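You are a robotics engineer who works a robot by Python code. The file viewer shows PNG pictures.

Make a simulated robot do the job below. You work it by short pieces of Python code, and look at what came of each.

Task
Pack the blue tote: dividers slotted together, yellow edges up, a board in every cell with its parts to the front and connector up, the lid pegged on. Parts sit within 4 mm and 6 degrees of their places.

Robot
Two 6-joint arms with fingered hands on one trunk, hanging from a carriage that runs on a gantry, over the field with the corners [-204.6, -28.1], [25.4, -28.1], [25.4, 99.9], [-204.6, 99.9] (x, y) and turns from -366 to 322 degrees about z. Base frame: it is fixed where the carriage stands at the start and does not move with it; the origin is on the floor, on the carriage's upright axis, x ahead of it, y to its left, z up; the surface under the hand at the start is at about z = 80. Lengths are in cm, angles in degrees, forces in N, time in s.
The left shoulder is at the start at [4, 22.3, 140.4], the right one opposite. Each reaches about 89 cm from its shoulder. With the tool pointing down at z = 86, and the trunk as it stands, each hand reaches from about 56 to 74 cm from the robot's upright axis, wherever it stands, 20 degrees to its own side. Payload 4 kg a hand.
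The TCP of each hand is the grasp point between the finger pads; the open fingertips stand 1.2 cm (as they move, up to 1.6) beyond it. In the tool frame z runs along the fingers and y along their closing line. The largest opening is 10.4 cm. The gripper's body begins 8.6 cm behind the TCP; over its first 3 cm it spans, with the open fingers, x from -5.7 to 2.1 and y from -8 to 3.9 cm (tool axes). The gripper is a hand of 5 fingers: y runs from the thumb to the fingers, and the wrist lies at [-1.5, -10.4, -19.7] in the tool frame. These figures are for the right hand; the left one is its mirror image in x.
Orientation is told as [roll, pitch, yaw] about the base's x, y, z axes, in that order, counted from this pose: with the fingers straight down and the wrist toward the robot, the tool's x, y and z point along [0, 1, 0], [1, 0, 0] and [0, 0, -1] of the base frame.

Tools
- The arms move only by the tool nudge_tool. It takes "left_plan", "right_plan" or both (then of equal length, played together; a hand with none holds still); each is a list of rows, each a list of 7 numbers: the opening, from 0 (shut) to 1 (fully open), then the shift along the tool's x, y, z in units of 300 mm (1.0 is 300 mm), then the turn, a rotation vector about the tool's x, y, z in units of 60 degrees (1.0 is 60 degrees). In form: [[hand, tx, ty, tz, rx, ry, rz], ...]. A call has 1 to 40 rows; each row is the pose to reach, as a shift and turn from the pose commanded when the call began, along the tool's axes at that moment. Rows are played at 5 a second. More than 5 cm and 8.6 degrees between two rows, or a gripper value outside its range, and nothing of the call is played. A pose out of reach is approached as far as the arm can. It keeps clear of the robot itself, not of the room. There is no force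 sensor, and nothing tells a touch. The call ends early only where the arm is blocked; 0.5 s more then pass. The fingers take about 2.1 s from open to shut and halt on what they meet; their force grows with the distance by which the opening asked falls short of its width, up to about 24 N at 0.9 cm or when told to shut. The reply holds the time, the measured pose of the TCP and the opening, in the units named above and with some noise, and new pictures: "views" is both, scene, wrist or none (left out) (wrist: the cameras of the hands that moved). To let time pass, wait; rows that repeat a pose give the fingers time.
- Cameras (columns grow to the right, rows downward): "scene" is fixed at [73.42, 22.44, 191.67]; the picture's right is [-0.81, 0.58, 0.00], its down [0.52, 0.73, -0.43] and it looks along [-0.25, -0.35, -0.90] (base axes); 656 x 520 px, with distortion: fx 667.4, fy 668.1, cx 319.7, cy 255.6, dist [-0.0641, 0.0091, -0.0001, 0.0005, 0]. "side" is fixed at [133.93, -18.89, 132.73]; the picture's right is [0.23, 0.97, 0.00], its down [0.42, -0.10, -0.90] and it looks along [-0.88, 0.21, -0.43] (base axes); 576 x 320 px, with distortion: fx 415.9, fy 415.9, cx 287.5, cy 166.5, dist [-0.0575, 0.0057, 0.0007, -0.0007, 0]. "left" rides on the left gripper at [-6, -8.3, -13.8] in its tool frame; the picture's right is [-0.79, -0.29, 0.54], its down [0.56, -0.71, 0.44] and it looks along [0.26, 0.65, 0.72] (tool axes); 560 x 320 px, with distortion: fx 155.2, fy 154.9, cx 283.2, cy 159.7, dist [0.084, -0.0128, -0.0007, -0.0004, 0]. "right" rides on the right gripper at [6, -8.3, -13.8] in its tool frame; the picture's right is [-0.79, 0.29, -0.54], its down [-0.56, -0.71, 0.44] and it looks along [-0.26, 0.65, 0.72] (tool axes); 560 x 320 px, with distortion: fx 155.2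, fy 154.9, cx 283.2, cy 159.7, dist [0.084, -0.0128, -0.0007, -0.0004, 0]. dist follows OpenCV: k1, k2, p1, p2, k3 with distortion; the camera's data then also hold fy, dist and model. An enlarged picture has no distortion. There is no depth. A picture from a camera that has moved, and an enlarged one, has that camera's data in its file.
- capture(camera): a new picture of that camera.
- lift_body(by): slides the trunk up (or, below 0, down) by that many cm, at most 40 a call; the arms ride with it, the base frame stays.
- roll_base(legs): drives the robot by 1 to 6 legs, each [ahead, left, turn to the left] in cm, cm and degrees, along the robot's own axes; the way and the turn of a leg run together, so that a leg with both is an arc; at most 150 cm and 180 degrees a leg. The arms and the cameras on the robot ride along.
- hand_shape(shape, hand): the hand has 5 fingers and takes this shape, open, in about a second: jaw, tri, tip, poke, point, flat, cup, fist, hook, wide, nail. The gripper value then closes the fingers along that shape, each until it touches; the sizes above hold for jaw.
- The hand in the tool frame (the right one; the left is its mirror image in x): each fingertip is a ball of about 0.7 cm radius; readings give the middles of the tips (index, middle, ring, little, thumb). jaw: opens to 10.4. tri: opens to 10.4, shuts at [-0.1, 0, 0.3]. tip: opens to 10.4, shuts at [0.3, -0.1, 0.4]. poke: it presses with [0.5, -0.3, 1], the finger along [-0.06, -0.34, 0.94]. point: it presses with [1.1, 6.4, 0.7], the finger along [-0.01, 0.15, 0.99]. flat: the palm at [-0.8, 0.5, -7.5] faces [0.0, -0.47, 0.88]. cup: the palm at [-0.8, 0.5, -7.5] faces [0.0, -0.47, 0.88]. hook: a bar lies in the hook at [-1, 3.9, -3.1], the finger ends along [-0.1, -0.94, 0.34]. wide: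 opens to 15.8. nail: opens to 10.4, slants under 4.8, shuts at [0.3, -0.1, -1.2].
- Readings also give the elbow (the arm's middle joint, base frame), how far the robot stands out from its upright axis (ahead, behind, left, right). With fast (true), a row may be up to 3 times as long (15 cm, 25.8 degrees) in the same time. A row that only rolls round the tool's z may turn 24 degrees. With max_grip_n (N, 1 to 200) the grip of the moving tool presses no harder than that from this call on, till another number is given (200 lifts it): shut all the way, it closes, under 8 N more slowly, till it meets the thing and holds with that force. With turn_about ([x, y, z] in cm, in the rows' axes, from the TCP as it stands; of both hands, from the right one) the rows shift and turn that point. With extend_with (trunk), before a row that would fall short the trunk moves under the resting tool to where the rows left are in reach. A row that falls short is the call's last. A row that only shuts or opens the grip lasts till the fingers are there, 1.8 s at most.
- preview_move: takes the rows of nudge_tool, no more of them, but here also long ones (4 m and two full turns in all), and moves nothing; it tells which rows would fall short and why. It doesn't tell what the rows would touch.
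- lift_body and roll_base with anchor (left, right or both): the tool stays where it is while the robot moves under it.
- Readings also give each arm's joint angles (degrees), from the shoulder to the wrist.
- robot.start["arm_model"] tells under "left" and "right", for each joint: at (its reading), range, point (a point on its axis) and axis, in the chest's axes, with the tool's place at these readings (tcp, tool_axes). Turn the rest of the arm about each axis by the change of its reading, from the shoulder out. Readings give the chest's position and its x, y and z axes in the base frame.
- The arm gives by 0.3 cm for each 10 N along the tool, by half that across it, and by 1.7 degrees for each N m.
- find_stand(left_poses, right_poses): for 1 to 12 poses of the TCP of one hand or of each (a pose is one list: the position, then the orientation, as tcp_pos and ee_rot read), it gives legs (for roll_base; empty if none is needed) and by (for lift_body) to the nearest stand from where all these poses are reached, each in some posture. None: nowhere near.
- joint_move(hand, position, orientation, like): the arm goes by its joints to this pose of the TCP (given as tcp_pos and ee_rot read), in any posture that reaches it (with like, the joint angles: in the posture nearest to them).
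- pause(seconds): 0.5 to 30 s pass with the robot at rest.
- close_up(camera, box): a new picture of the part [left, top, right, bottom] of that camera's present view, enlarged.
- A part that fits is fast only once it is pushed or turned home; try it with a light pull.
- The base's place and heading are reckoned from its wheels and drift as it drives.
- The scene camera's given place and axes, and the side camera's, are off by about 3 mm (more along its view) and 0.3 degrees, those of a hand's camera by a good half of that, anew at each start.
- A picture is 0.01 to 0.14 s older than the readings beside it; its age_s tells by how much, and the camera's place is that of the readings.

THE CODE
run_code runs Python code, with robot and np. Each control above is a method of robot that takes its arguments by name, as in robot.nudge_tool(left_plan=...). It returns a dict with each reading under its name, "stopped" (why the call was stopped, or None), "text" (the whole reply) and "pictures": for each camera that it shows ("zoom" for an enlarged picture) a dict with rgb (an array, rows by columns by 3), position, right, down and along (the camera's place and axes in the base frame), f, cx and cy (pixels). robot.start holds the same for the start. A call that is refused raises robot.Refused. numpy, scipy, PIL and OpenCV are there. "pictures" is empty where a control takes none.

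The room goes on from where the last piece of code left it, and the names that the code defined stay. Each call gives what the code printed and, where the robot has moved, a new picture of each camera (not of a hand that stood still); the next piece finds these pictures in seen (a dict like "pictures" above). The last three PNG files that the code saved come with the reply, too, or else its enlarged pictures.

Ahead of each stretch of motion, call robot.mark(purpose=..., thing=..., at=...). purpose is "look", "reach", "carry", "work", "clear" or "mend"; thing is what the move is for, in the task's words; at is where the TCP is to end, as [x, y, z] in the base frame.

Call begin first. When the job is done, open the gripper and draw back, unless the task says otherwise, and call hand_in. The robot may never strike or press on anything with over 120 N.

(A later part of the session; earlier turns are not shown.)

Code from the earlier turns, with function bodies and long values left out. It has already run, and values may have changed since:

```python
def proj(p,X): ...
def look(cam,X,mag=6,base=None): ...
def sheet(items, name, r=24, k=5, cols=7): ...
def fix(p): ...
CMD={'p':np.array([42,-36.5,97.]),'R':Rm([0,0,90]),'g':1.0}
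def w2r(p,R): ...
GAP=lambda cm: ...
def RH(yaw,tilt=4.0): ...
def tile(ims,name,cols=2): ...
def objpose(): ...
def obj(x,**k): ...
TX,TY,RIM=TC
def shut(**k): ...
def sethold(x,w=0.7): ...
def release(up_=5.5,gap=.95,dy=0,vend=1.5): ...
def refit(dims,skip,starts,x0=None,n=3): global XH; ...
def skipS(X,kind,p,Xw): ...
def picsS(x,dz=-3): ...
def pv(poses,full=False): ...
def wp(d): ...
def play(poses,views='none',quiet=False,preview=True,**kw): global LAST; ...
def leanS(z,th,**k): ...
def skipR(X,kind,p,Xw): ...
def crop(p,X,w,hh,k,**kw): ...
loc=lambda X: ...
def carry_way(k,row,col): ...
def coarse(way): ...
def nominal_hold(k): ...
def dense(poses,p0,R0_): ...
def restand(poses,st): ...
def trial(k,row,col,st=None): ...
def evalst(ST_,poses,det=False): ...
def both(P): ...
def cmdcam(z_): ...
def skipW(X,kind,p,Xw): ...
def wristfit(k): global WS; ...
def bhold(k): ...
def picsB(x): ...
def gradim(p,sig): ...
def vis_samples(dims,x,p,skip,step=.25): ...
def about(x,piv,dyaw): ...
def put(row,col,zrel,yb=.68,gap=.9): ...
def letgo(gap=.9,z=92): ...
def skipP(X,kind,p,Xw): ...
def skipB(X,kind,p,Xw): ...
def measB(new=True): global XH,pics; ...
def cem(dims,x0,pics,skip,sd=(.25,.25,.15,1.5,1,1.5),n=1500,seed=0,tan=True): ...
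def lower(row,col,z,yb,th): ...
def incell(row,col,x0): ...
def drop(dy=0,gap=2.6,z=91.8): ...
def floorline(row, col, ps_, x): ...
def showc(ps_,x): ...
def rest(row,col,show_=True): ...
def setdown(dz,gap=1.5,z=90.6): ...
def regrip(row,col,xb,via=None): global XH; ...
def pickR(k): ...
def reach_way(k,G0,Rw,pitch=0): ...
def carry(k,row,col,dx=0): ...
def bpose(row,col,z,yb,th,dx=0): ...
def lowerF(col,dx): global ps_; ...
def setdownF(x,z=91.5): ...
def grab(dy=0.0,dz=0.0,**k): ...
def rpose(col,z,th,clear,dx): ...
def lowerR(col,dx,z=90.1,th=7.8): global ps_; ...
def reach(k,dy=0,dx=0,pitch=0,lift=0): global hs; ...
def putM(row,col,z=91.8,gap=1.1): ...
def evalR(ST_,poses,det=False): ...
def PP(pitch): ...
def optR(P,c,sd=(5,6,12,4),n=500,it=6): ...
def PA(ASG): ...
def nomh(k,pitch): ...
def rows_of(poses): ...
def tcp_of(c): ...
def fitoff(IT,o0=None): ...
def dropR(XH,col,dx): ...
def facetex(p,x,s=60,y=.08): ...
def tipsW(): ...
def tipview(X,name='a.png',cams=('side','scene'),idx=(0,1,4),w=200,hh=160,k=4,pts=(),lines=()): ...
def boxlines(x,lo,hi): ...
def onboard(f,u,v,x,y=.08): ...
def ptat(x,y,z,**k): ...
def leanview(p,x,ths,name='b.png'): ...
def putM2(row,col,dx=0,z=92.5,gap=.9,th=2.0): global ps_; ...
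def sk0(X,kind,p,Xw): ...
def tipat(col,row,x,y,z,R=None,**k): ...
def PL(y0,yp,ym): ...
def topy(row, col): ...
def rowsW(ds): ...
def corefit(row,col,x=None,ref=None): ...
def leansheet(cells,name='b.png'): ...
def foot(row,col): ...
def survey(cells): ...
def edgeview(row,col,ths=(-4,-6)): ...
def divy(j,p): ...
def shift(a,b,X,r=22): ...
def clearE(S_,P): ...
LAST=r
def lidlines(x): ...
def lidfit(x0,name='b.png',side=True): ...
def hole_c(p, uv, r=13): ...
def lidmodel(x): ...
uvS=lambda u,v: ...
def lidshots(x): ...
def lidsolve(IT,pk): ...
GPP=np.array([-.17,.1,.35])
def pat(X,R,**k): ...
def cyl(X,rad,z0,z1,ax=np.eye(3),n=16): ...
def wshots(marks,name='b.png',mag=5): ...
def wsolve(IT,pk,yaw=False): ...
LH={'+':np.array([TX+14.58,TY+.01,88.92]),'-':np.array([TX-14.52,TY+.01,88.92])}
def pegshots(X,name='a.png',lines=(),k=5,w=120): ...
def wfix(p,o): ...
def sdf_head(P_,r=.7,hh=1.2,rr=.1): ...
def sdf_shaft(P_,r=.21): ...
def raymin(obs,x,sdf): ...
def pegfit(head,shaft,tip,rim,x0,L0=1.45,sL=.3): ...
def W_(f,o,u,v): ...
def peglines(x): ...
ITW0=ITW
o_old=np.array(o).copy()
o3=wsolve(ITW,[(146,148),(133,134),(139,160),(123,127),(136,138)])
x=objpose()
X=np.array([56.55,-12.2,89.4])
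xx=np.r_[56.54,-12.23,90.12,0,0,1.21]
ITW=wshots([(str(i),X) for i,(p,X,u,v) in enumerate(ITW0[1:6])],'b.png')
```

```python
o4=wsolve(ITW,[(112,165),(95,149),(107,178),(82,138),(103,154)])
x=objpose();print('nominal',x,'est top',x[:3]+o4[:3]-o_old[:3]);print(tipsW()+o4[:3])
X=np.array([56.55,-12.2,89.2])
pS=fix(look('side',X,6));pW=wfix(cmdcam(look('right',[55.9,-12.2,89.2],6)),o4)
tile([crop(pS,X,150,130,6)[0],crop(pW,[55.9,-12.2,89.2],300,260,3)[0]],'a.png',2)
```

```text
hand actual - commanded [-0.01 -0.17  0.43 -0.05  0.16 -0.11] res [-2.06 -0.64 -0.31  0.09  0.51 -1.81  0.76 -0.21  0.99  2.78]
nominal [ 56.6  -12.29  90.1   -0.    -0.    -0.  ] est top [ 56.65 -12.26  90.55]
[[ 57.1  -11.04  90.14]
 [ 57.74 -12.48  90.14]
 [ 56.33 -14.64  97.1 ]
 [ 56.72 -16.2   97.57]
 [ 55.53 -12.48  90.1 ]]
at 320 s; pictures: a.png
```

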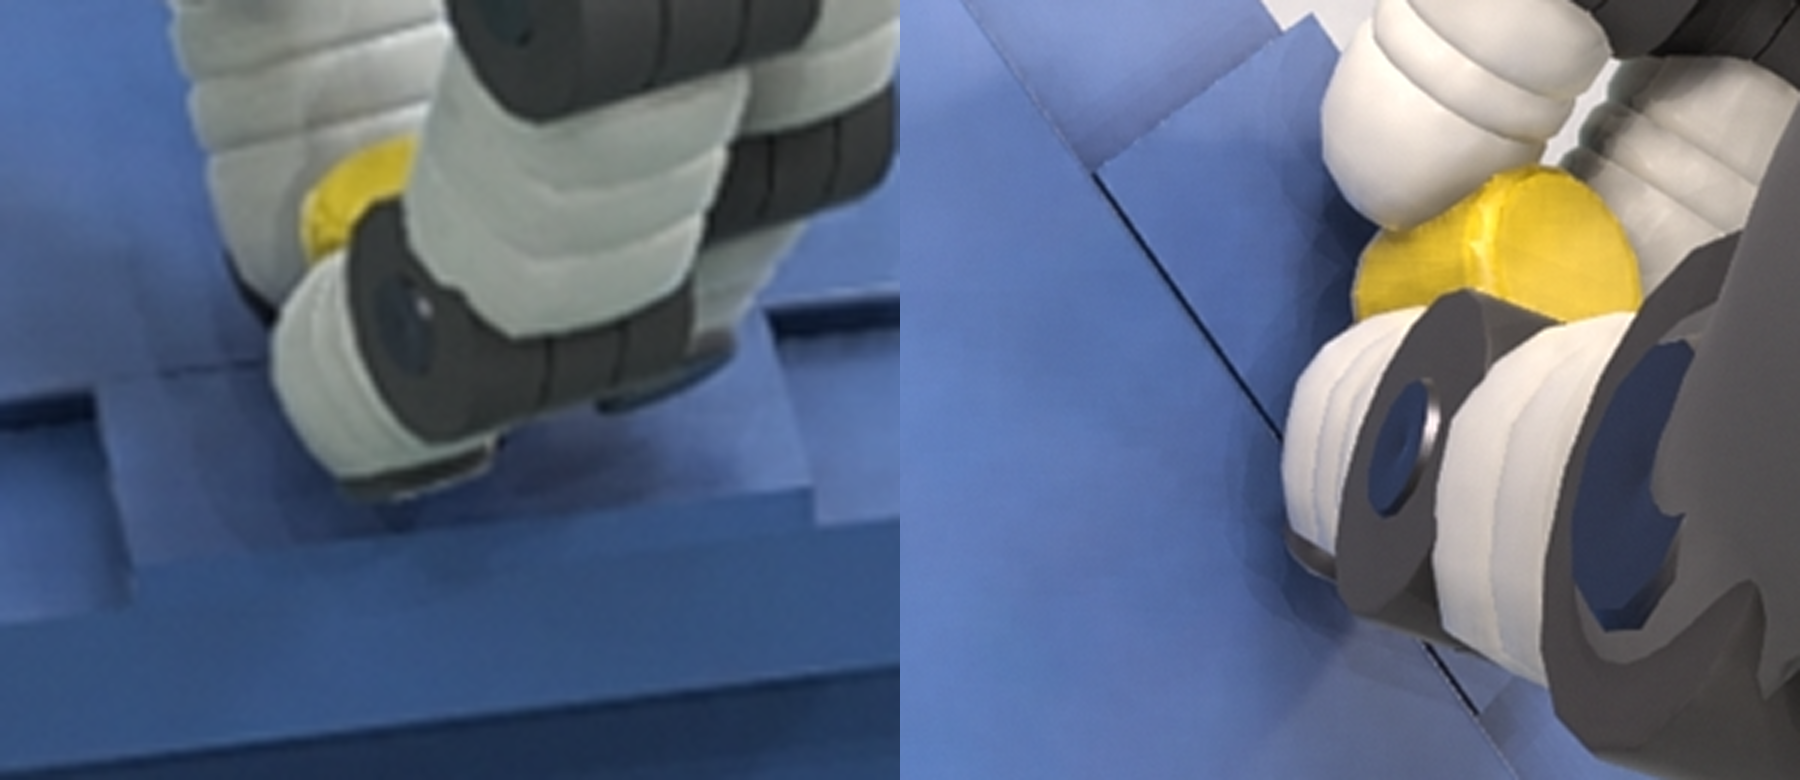

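```python
def farend(name='a.png'):
    xL=np.r_[TX+.04,TY+.015,88.92]
    P=[xL+np.array(d) for d in [(-14.55,0,0),(-13.45,5.93,0),(-15.63,2.03,0),(-13.45,-5.93,0)]]
    ps_=fix(look('side',P[0],6));pc=fix(look('scene',P[0],6))
    sheet([(p,*proj(p,X)[0],p['cam'][:2]+str(i)) for p in(ps_,pc) for i,X in enumerate(P)],name,r=20,k=8,cols=4)
farend()
```

```text
at 320 s; pictures: a.png
```

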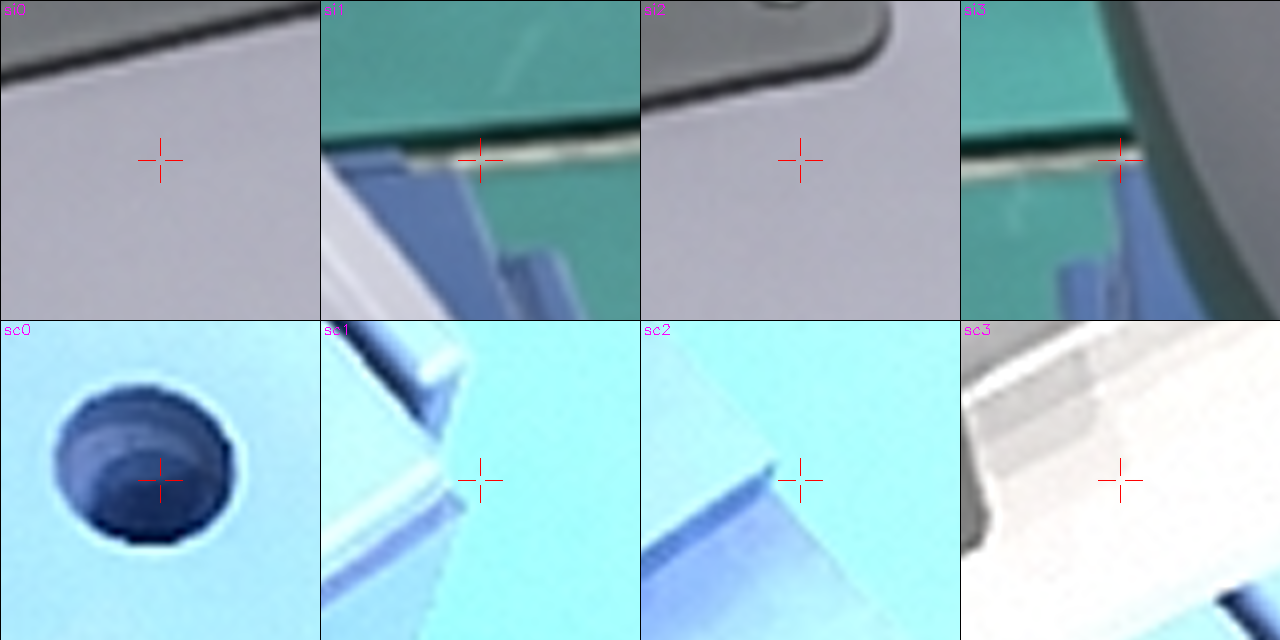

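```python
play(rowsW([obj([56.56,-12.28,89.87]),obj([56.53,-12.27,89.65])]),max_grip_n=12)
X=np.array([56.55,-12.2,89.2]);print(LAST['right_fingertips'])
pS=fix(look('side',X,6));pW=cmdcam(look('right',[55.9,-12.2,89.2],6))
tile([crop(pS,X,150,130,6)[0],crop(pW,[55.9,-12.2,89.2],300,260,3)[0]],'a.png',2)
ITW=wshots([(str(i),X-np.array([0,0,.5])) for i,(p,X,u,v) in enumerate(ITW0[1:6])],'b.png')
farend('c.png')
```

```text
t 320.7 rows 2 W [ 56.28 -12.21  90.15] err [ 0.12 -0.26  0.62] [-0.35 -0.26 -0.3 ] gap 0.84 q [  9.  -2.  75.  25. -50. -47.]
[[0.64, 1.24, 0.34], [-0.93, 1.2, 0.42], [-2.66, -0.38, -6.62], [-4.26, -0.64, -7.03], [0.0, -0.79, 0.24]]
at 321 s; pictures: scene, side, a.png, b.png, c.png
```

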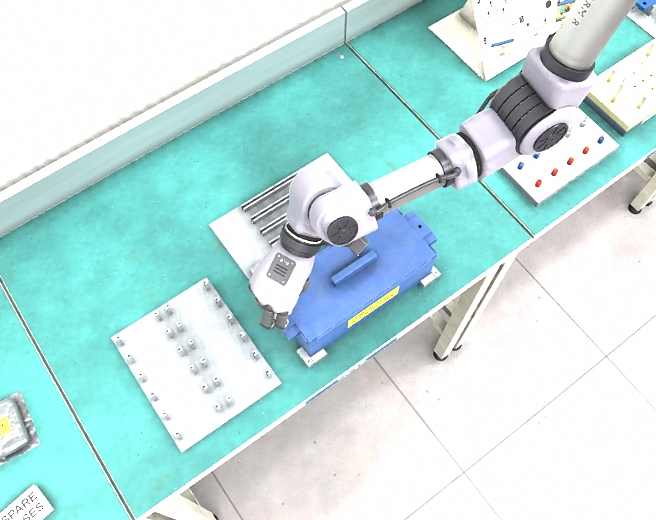

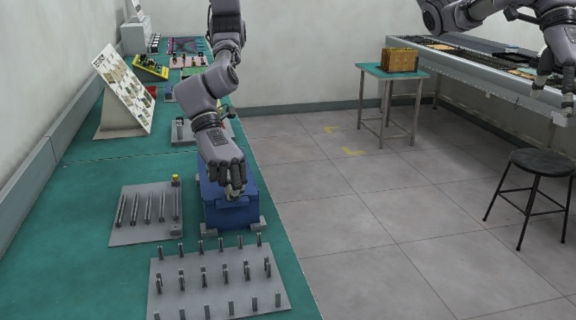

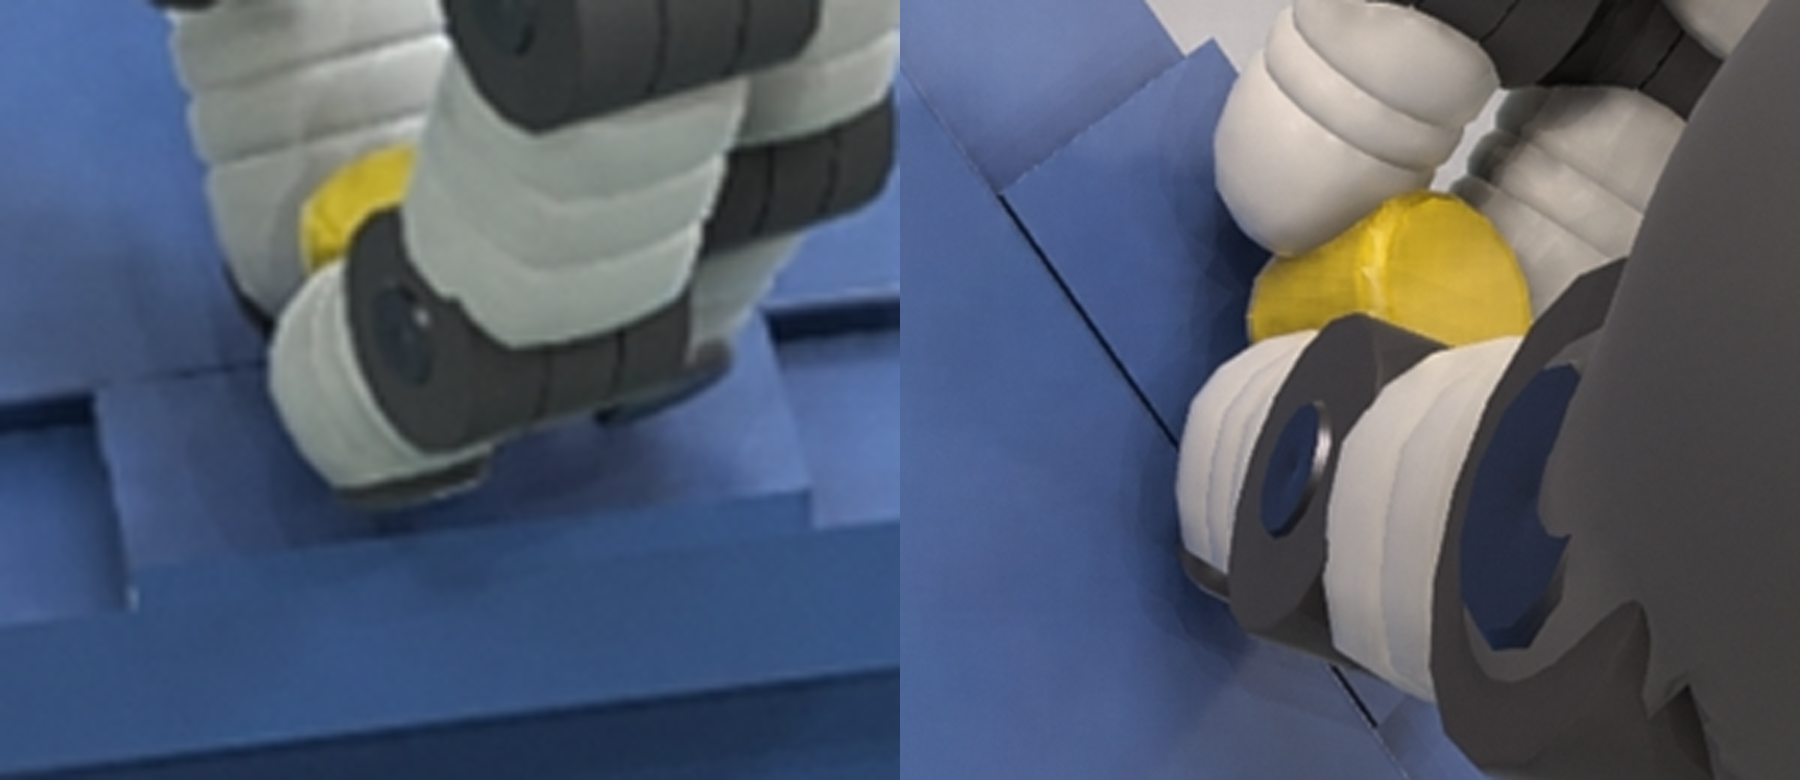

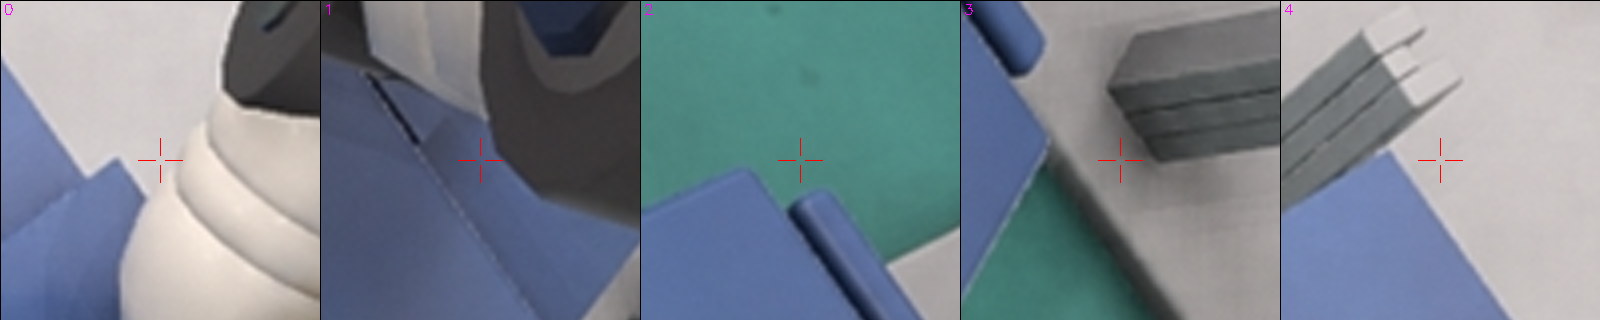

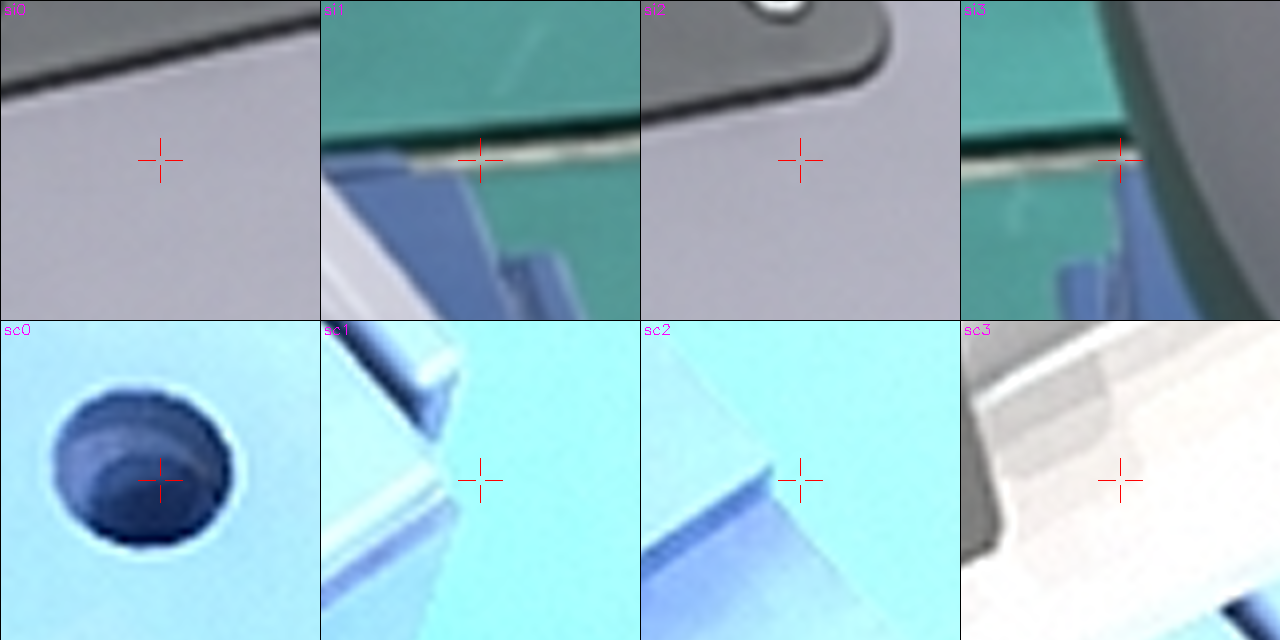

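```python
Rp=RH(25,3.5);PP=np.array([56.62,-12.05,92.05])
robot.mark(purpose='reach',thing='peg',at=[float(v) for v in w2r(pat(PP,Rp)['p'],Rp)[0]])
g=GAP(2.4)
ds=[obj([56.58,-12.28,90.2],g=0),obj([56.6,-12.29,90.38],g=g),obj([56.6,-12.29,90.45],g=g),obj([56.62,-12.29,90.9],g=g),obj([56.66,-12.29,91.7],g=g),pat(PP,Rp,g=g)]
print([ (d['p']+d['R']@GPP).round(2) for d in ds])
play(rowsW(ds),max_grip_n=12)
X=np.array([56.55,-12.2,89.8]);print(LAST['right_fingertips'])
xx=np.r_[56.54,-12.23,90.12,0,0,1.21]
pegshots(X,lines=peglines(xx)[:32]);pegshots(X,'b.png')
```

```text
[array([ 56.41, -12.08,  89.74]), array([ 56.43, -12.09,  89.92]), array([ 56.43, -12.09,  89.99]), array([ 56.45, -12.09,  90.44]), array([ 56.49, -12.09,  91.24]), array([ 56.62, -12.05,  92.05])]
t 322.4 rows 6 W [ 56.42 -12.16  92.46] err [-0.02 -0.21  0.06] [-0.27  0.1  -0.35] gap 2.47 q [ 10.  -2.  78.  25. -57. -43.]
[[0.66, 2.0, 0.45], [-1.01, 1.88, 0.32], [-2.59, -0.76, -5.57], [-4.19, -0.96, -6.21], [-0.02, -2.08, 0.31]]
at 322 s; pictures: scene, right, side, a.png, b.png
```

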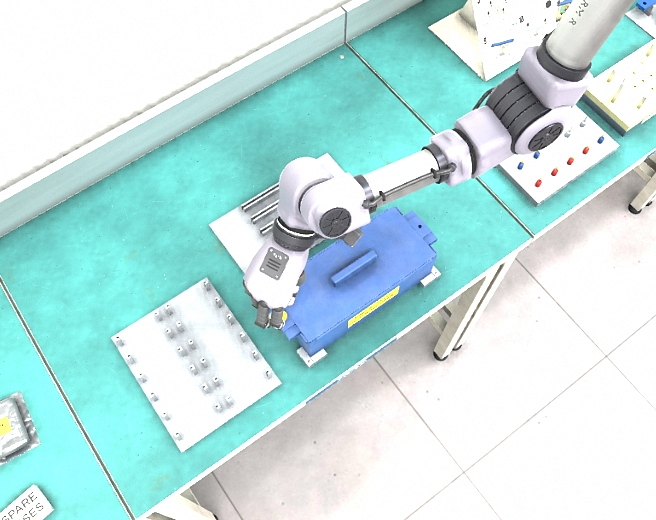

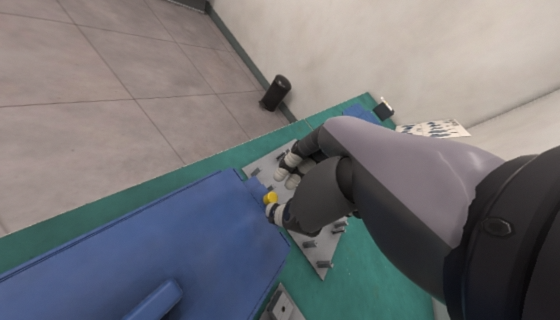

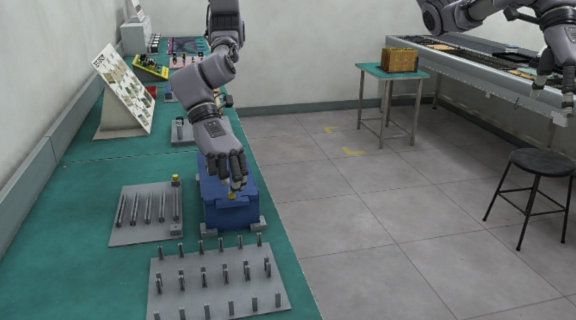

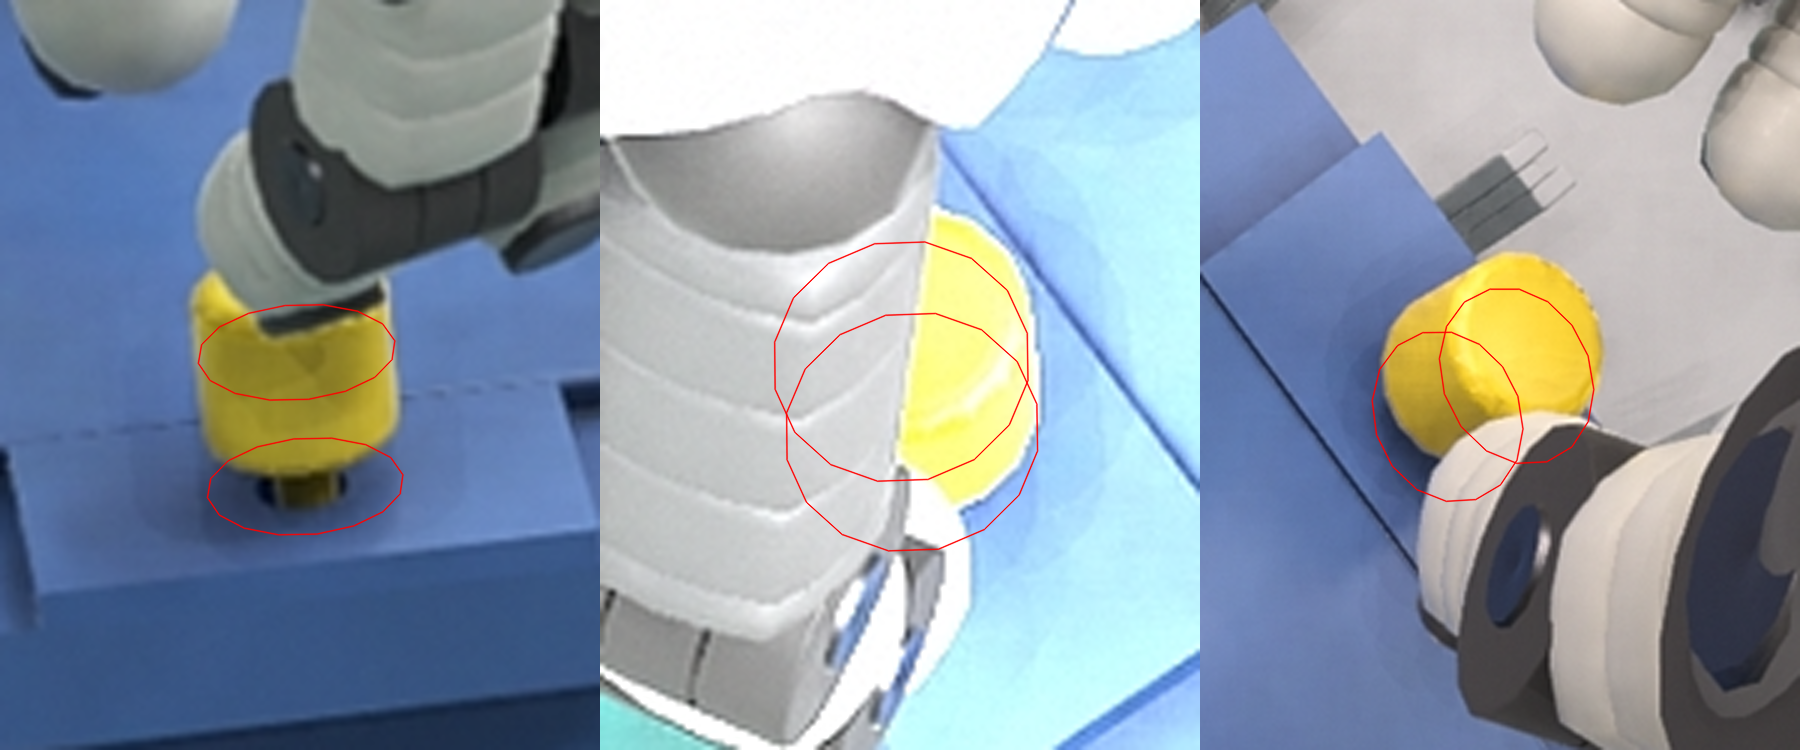

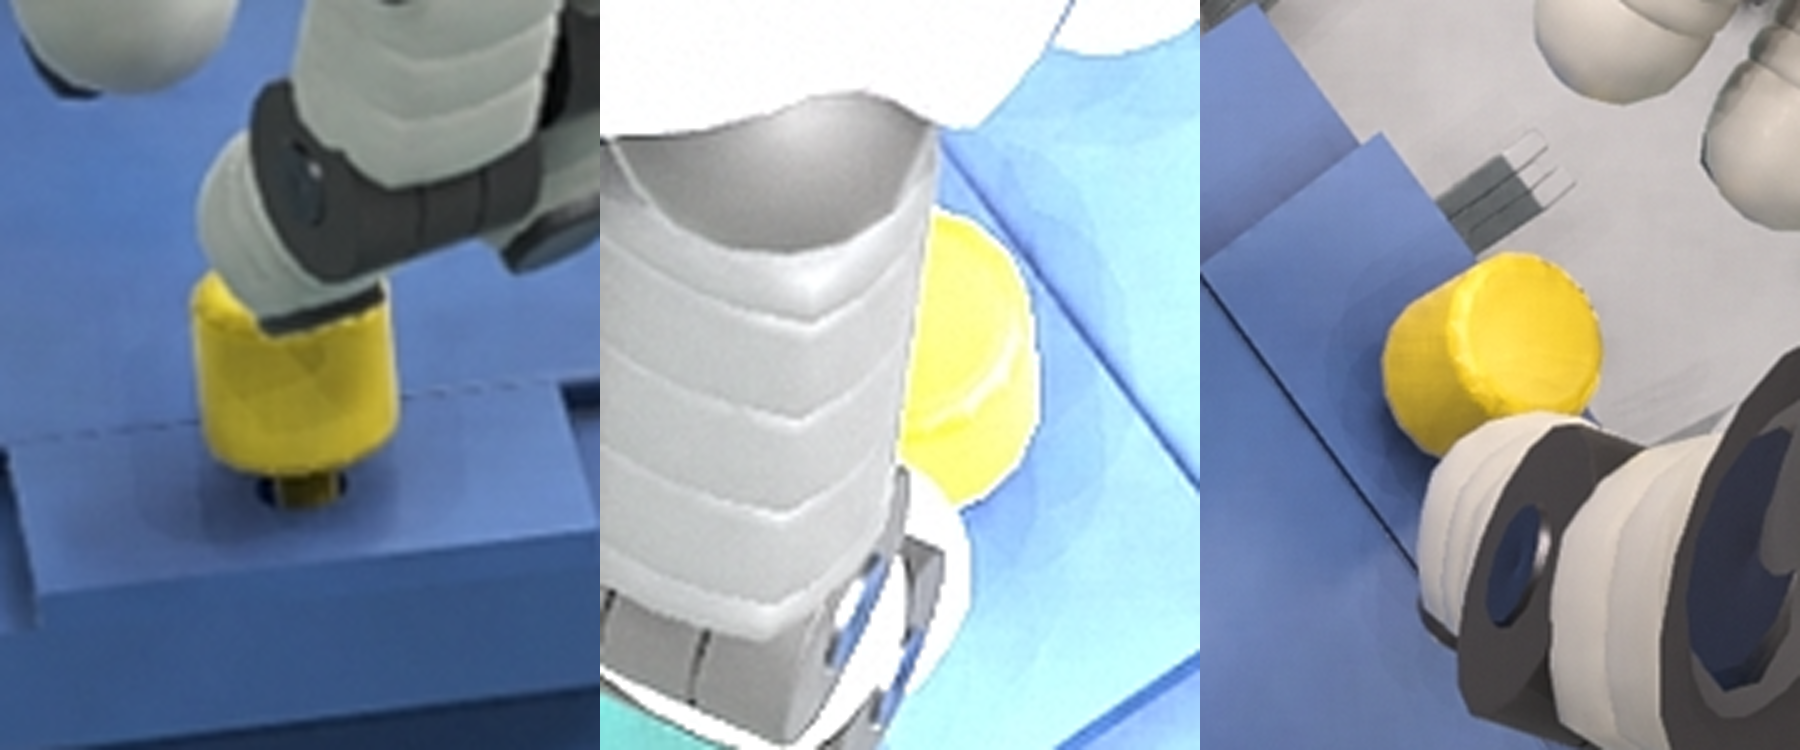

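```python
PP=np.array([56.64,-12.06,92.0])
robot.mark(purpose='work',thing='peg',at=[float(v) for v in w2r(pat([56.62,-12.06,90.8],Rp)['p'],Rp)[0]])
play(rowsW([pat([56.62,-12.05,92.05],Rp,g=0)]),max_grip_n=20)
print(LAST['right_fingertips'])
X=np.array([56.55,-12.2,90.3]);pegshots(X,'a.png')
ITW=wshots([(str(i),X) for i,(p,X,u,v) in enumerate(ITW0[1:6])],'b.png')
```

```text
t 323.9 rows 1 W [ 56.43 -12.18  92.45] err [-0.01 -0.23  0.05] [-0.27  0.1  -0.35] gap 0.02 q [ 10.  -2.  78.  25. -56. -43.]
[[0.58, 0.42, 0.38], [-0.93, 0.17, 0.31], [-2.59, -0.76, -5.57], [-4.19, -0.96, -6.21], [0.03, -0.6, 0.41]]
at 324 s; pictures: scene, right, side, a.png, b.png
```

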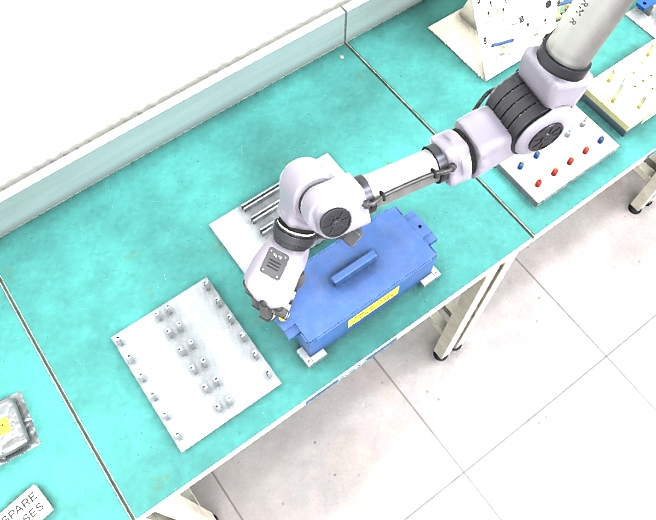

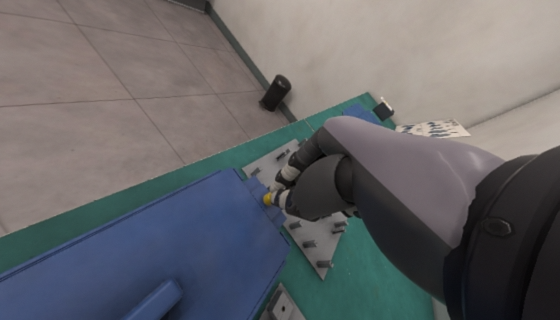

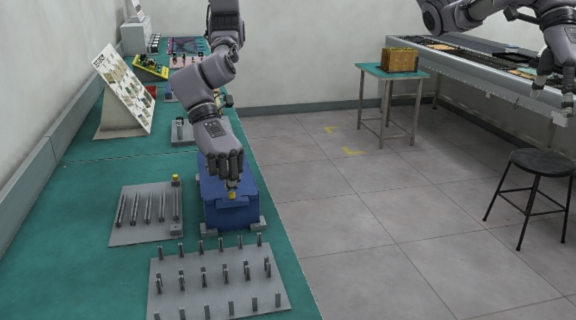

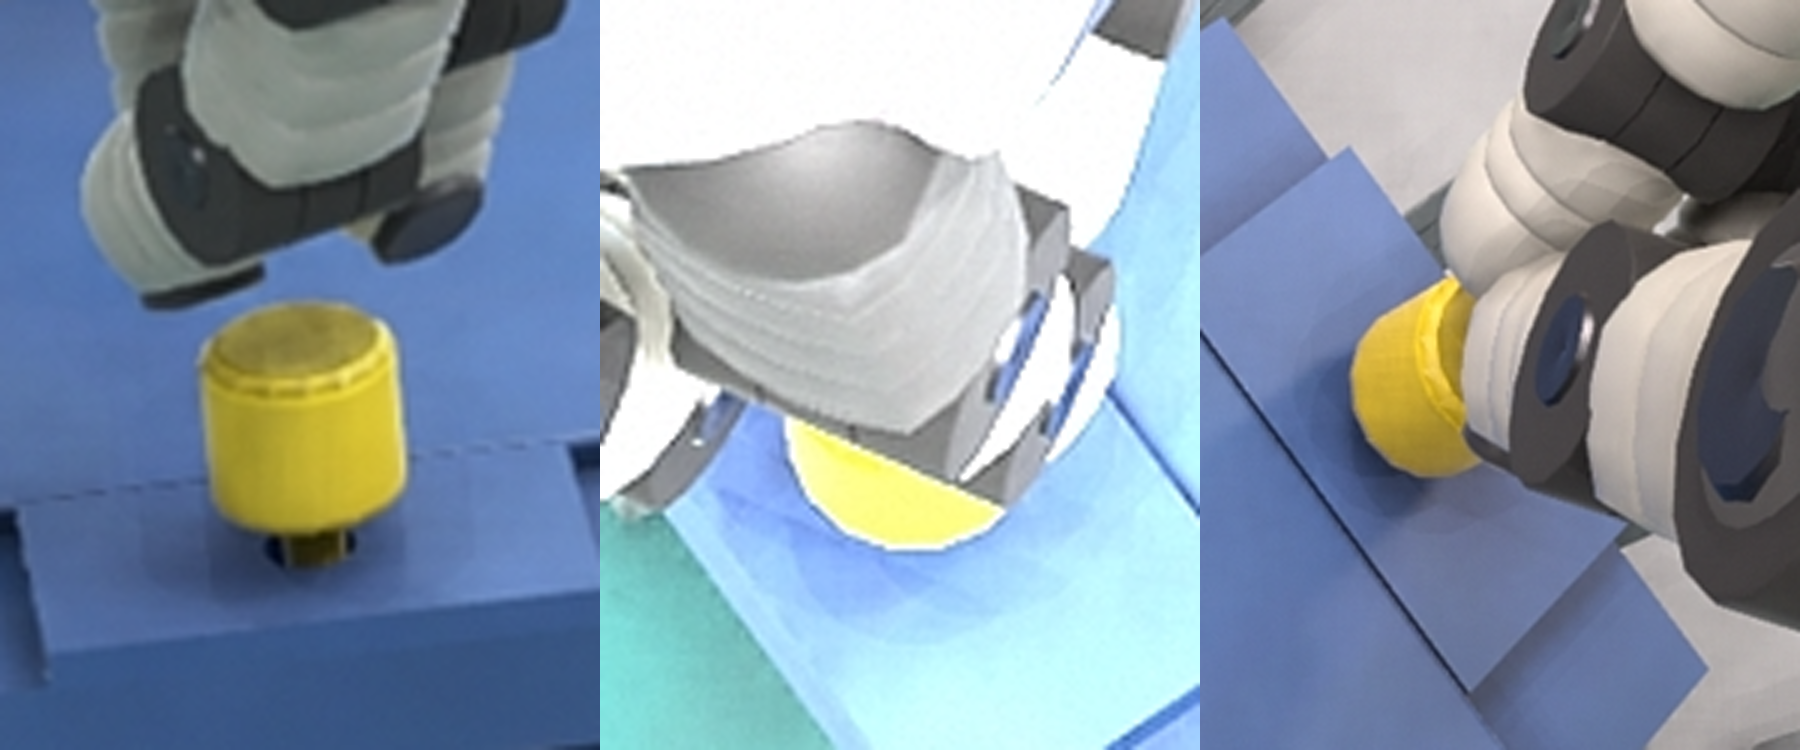

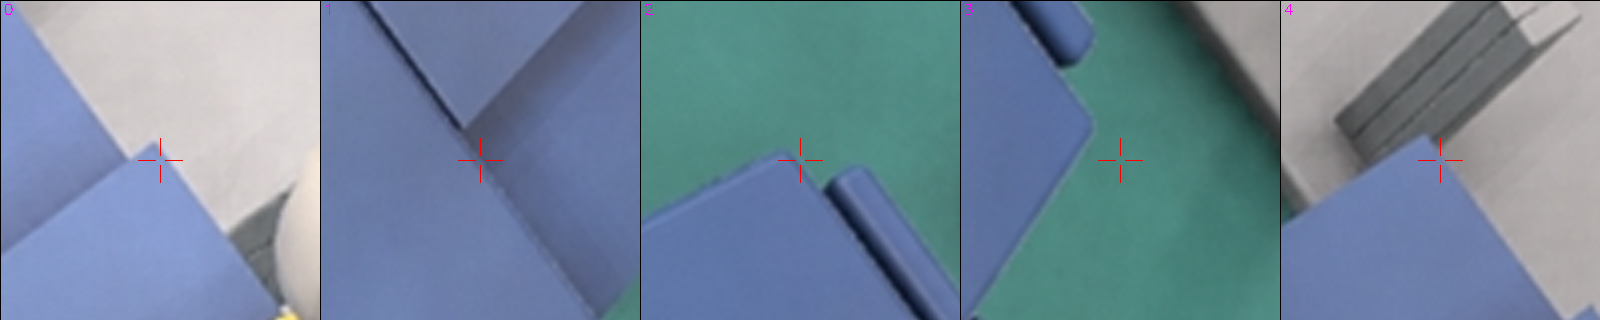

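```python
o5=wsolve(ITW,[(156,141),(143,129),(146,148),(133,123),(144,134)])
px_,py_=56.46,-11.50
robot.mark(purpose='work',thing='peg',at=[float(v) for v in w2r(pat([px_,py_,90.6],Rp)['p'],Rp)[0]])
play(rowsW([pat([56.50,-11.65,91.85],Rp),pat([px_,py_,91.55],Rp),pat([px_,py_,91.25],Rp),pat([px_,py_,90.95],Rp),pat([px_,py_,90.7],Rp)]),max_grip_n=20)
print(LAST['right_fingertips'])
X=np.array([56.55,-12.2,89.9]);pegshots(X,'a.png',lines=peglines(xx)[16:32]);farend('c.png')
```

```text
hand actual - commanded [-0.1  -0.16  0.15 -0.06  0.14 -0.06] res [-2.66 -0.37 -0.29  0.2   1.06 -1.43  0.99 -0.11  0.75  1.81]
t 325.5 rows 5 W [ 56.28 -11.7   91.19] err [ 0.   -0.3   0.14] [-0.49 -0.12 -0.37] gap 0.02 q [ 10.  -2.  77.  24. -54. -44.]
[[0.59, 0.25, 0.39], [-0.94, -0.08, 0.17], [-2.7, -0.48, -6.54], [-4.21, -0.67, -6.99], [0.05, -0.46, 0.22]]
at 325 s; pictures: scene, right, side, a.png, c.png
```

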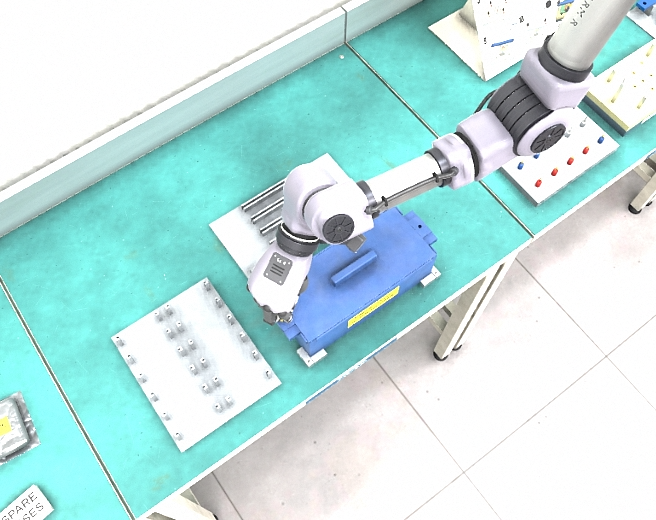

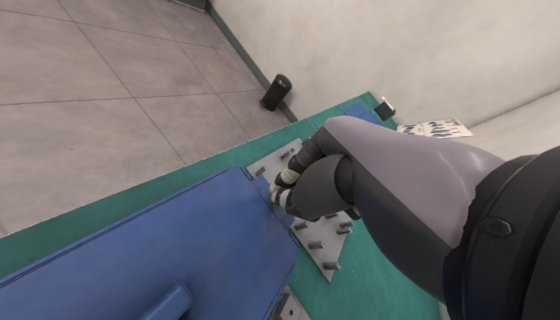

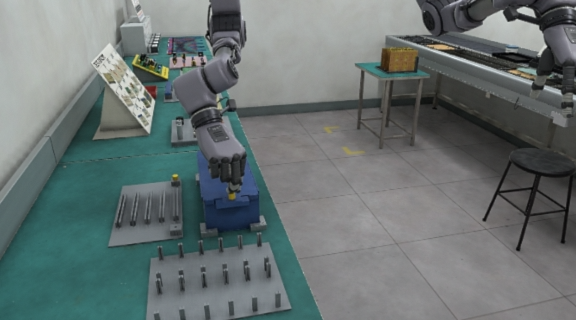

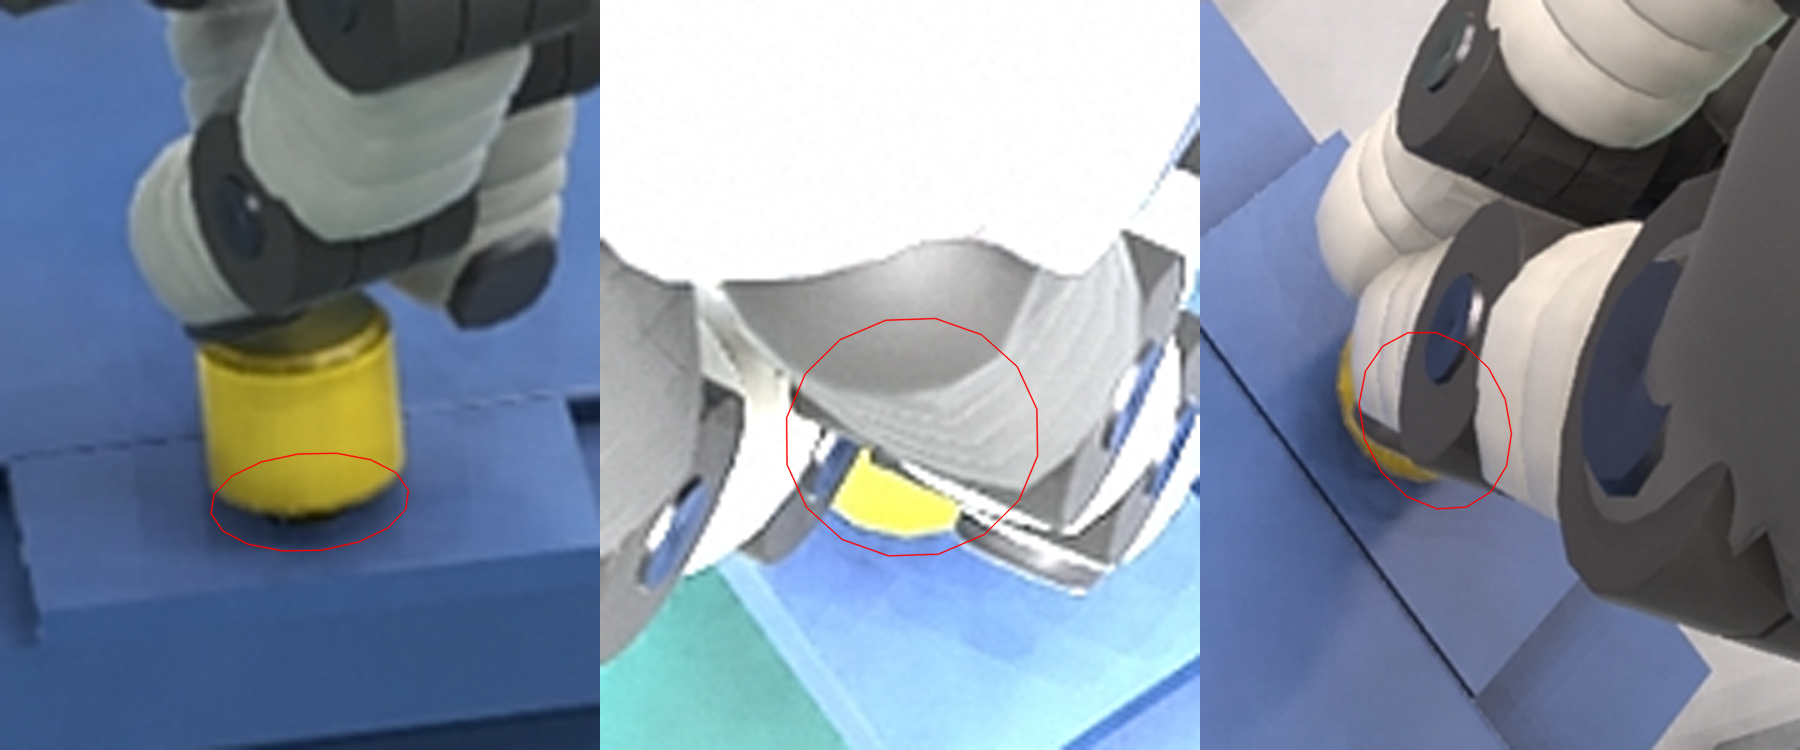

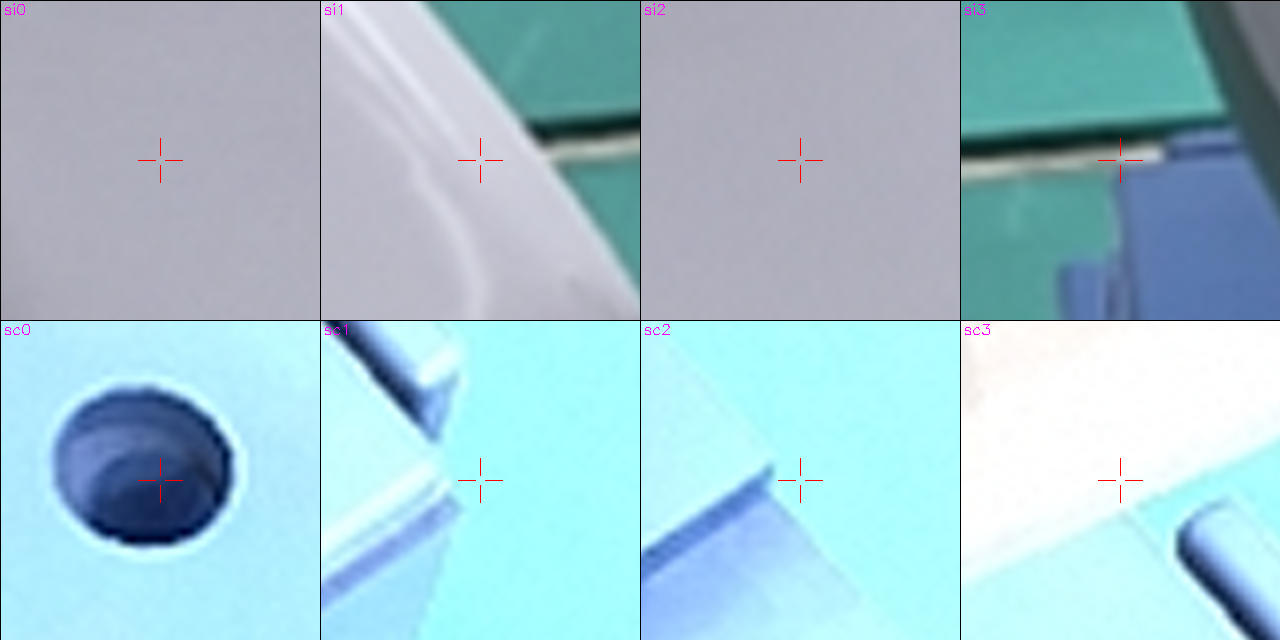

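```python
play(rowsW([pat([px_,py_,90.45],Rp),pat([px_,py_,90.2],Rp)]),max_grip_n=20)
print(LAST['right_fingertips'])
X=np.array([56.55,-12.2,89.9]);pegshots(X,'a.png',lines=peglines(xx)[16:32]);farend('c.png')
```

```text
t 326.4 rows 2 W [ 56.41 -11.8   90.89] err [ 0.13 -0.4   0.34] [-0.45 -0.21 -0.37] gap 0.02 q [ 10.  -2.  76.  25. -54. -45.]
[[0.63, 0.23, 0.41], [-0.95, -0.14, 0.07], [-2.62, -0.69, -5.99], [-4.18, -0.89, -6.57], [-0.02, -0.69, 0.32]]
at 326 s; pictures: scene, right, side, a.png, c.png
```

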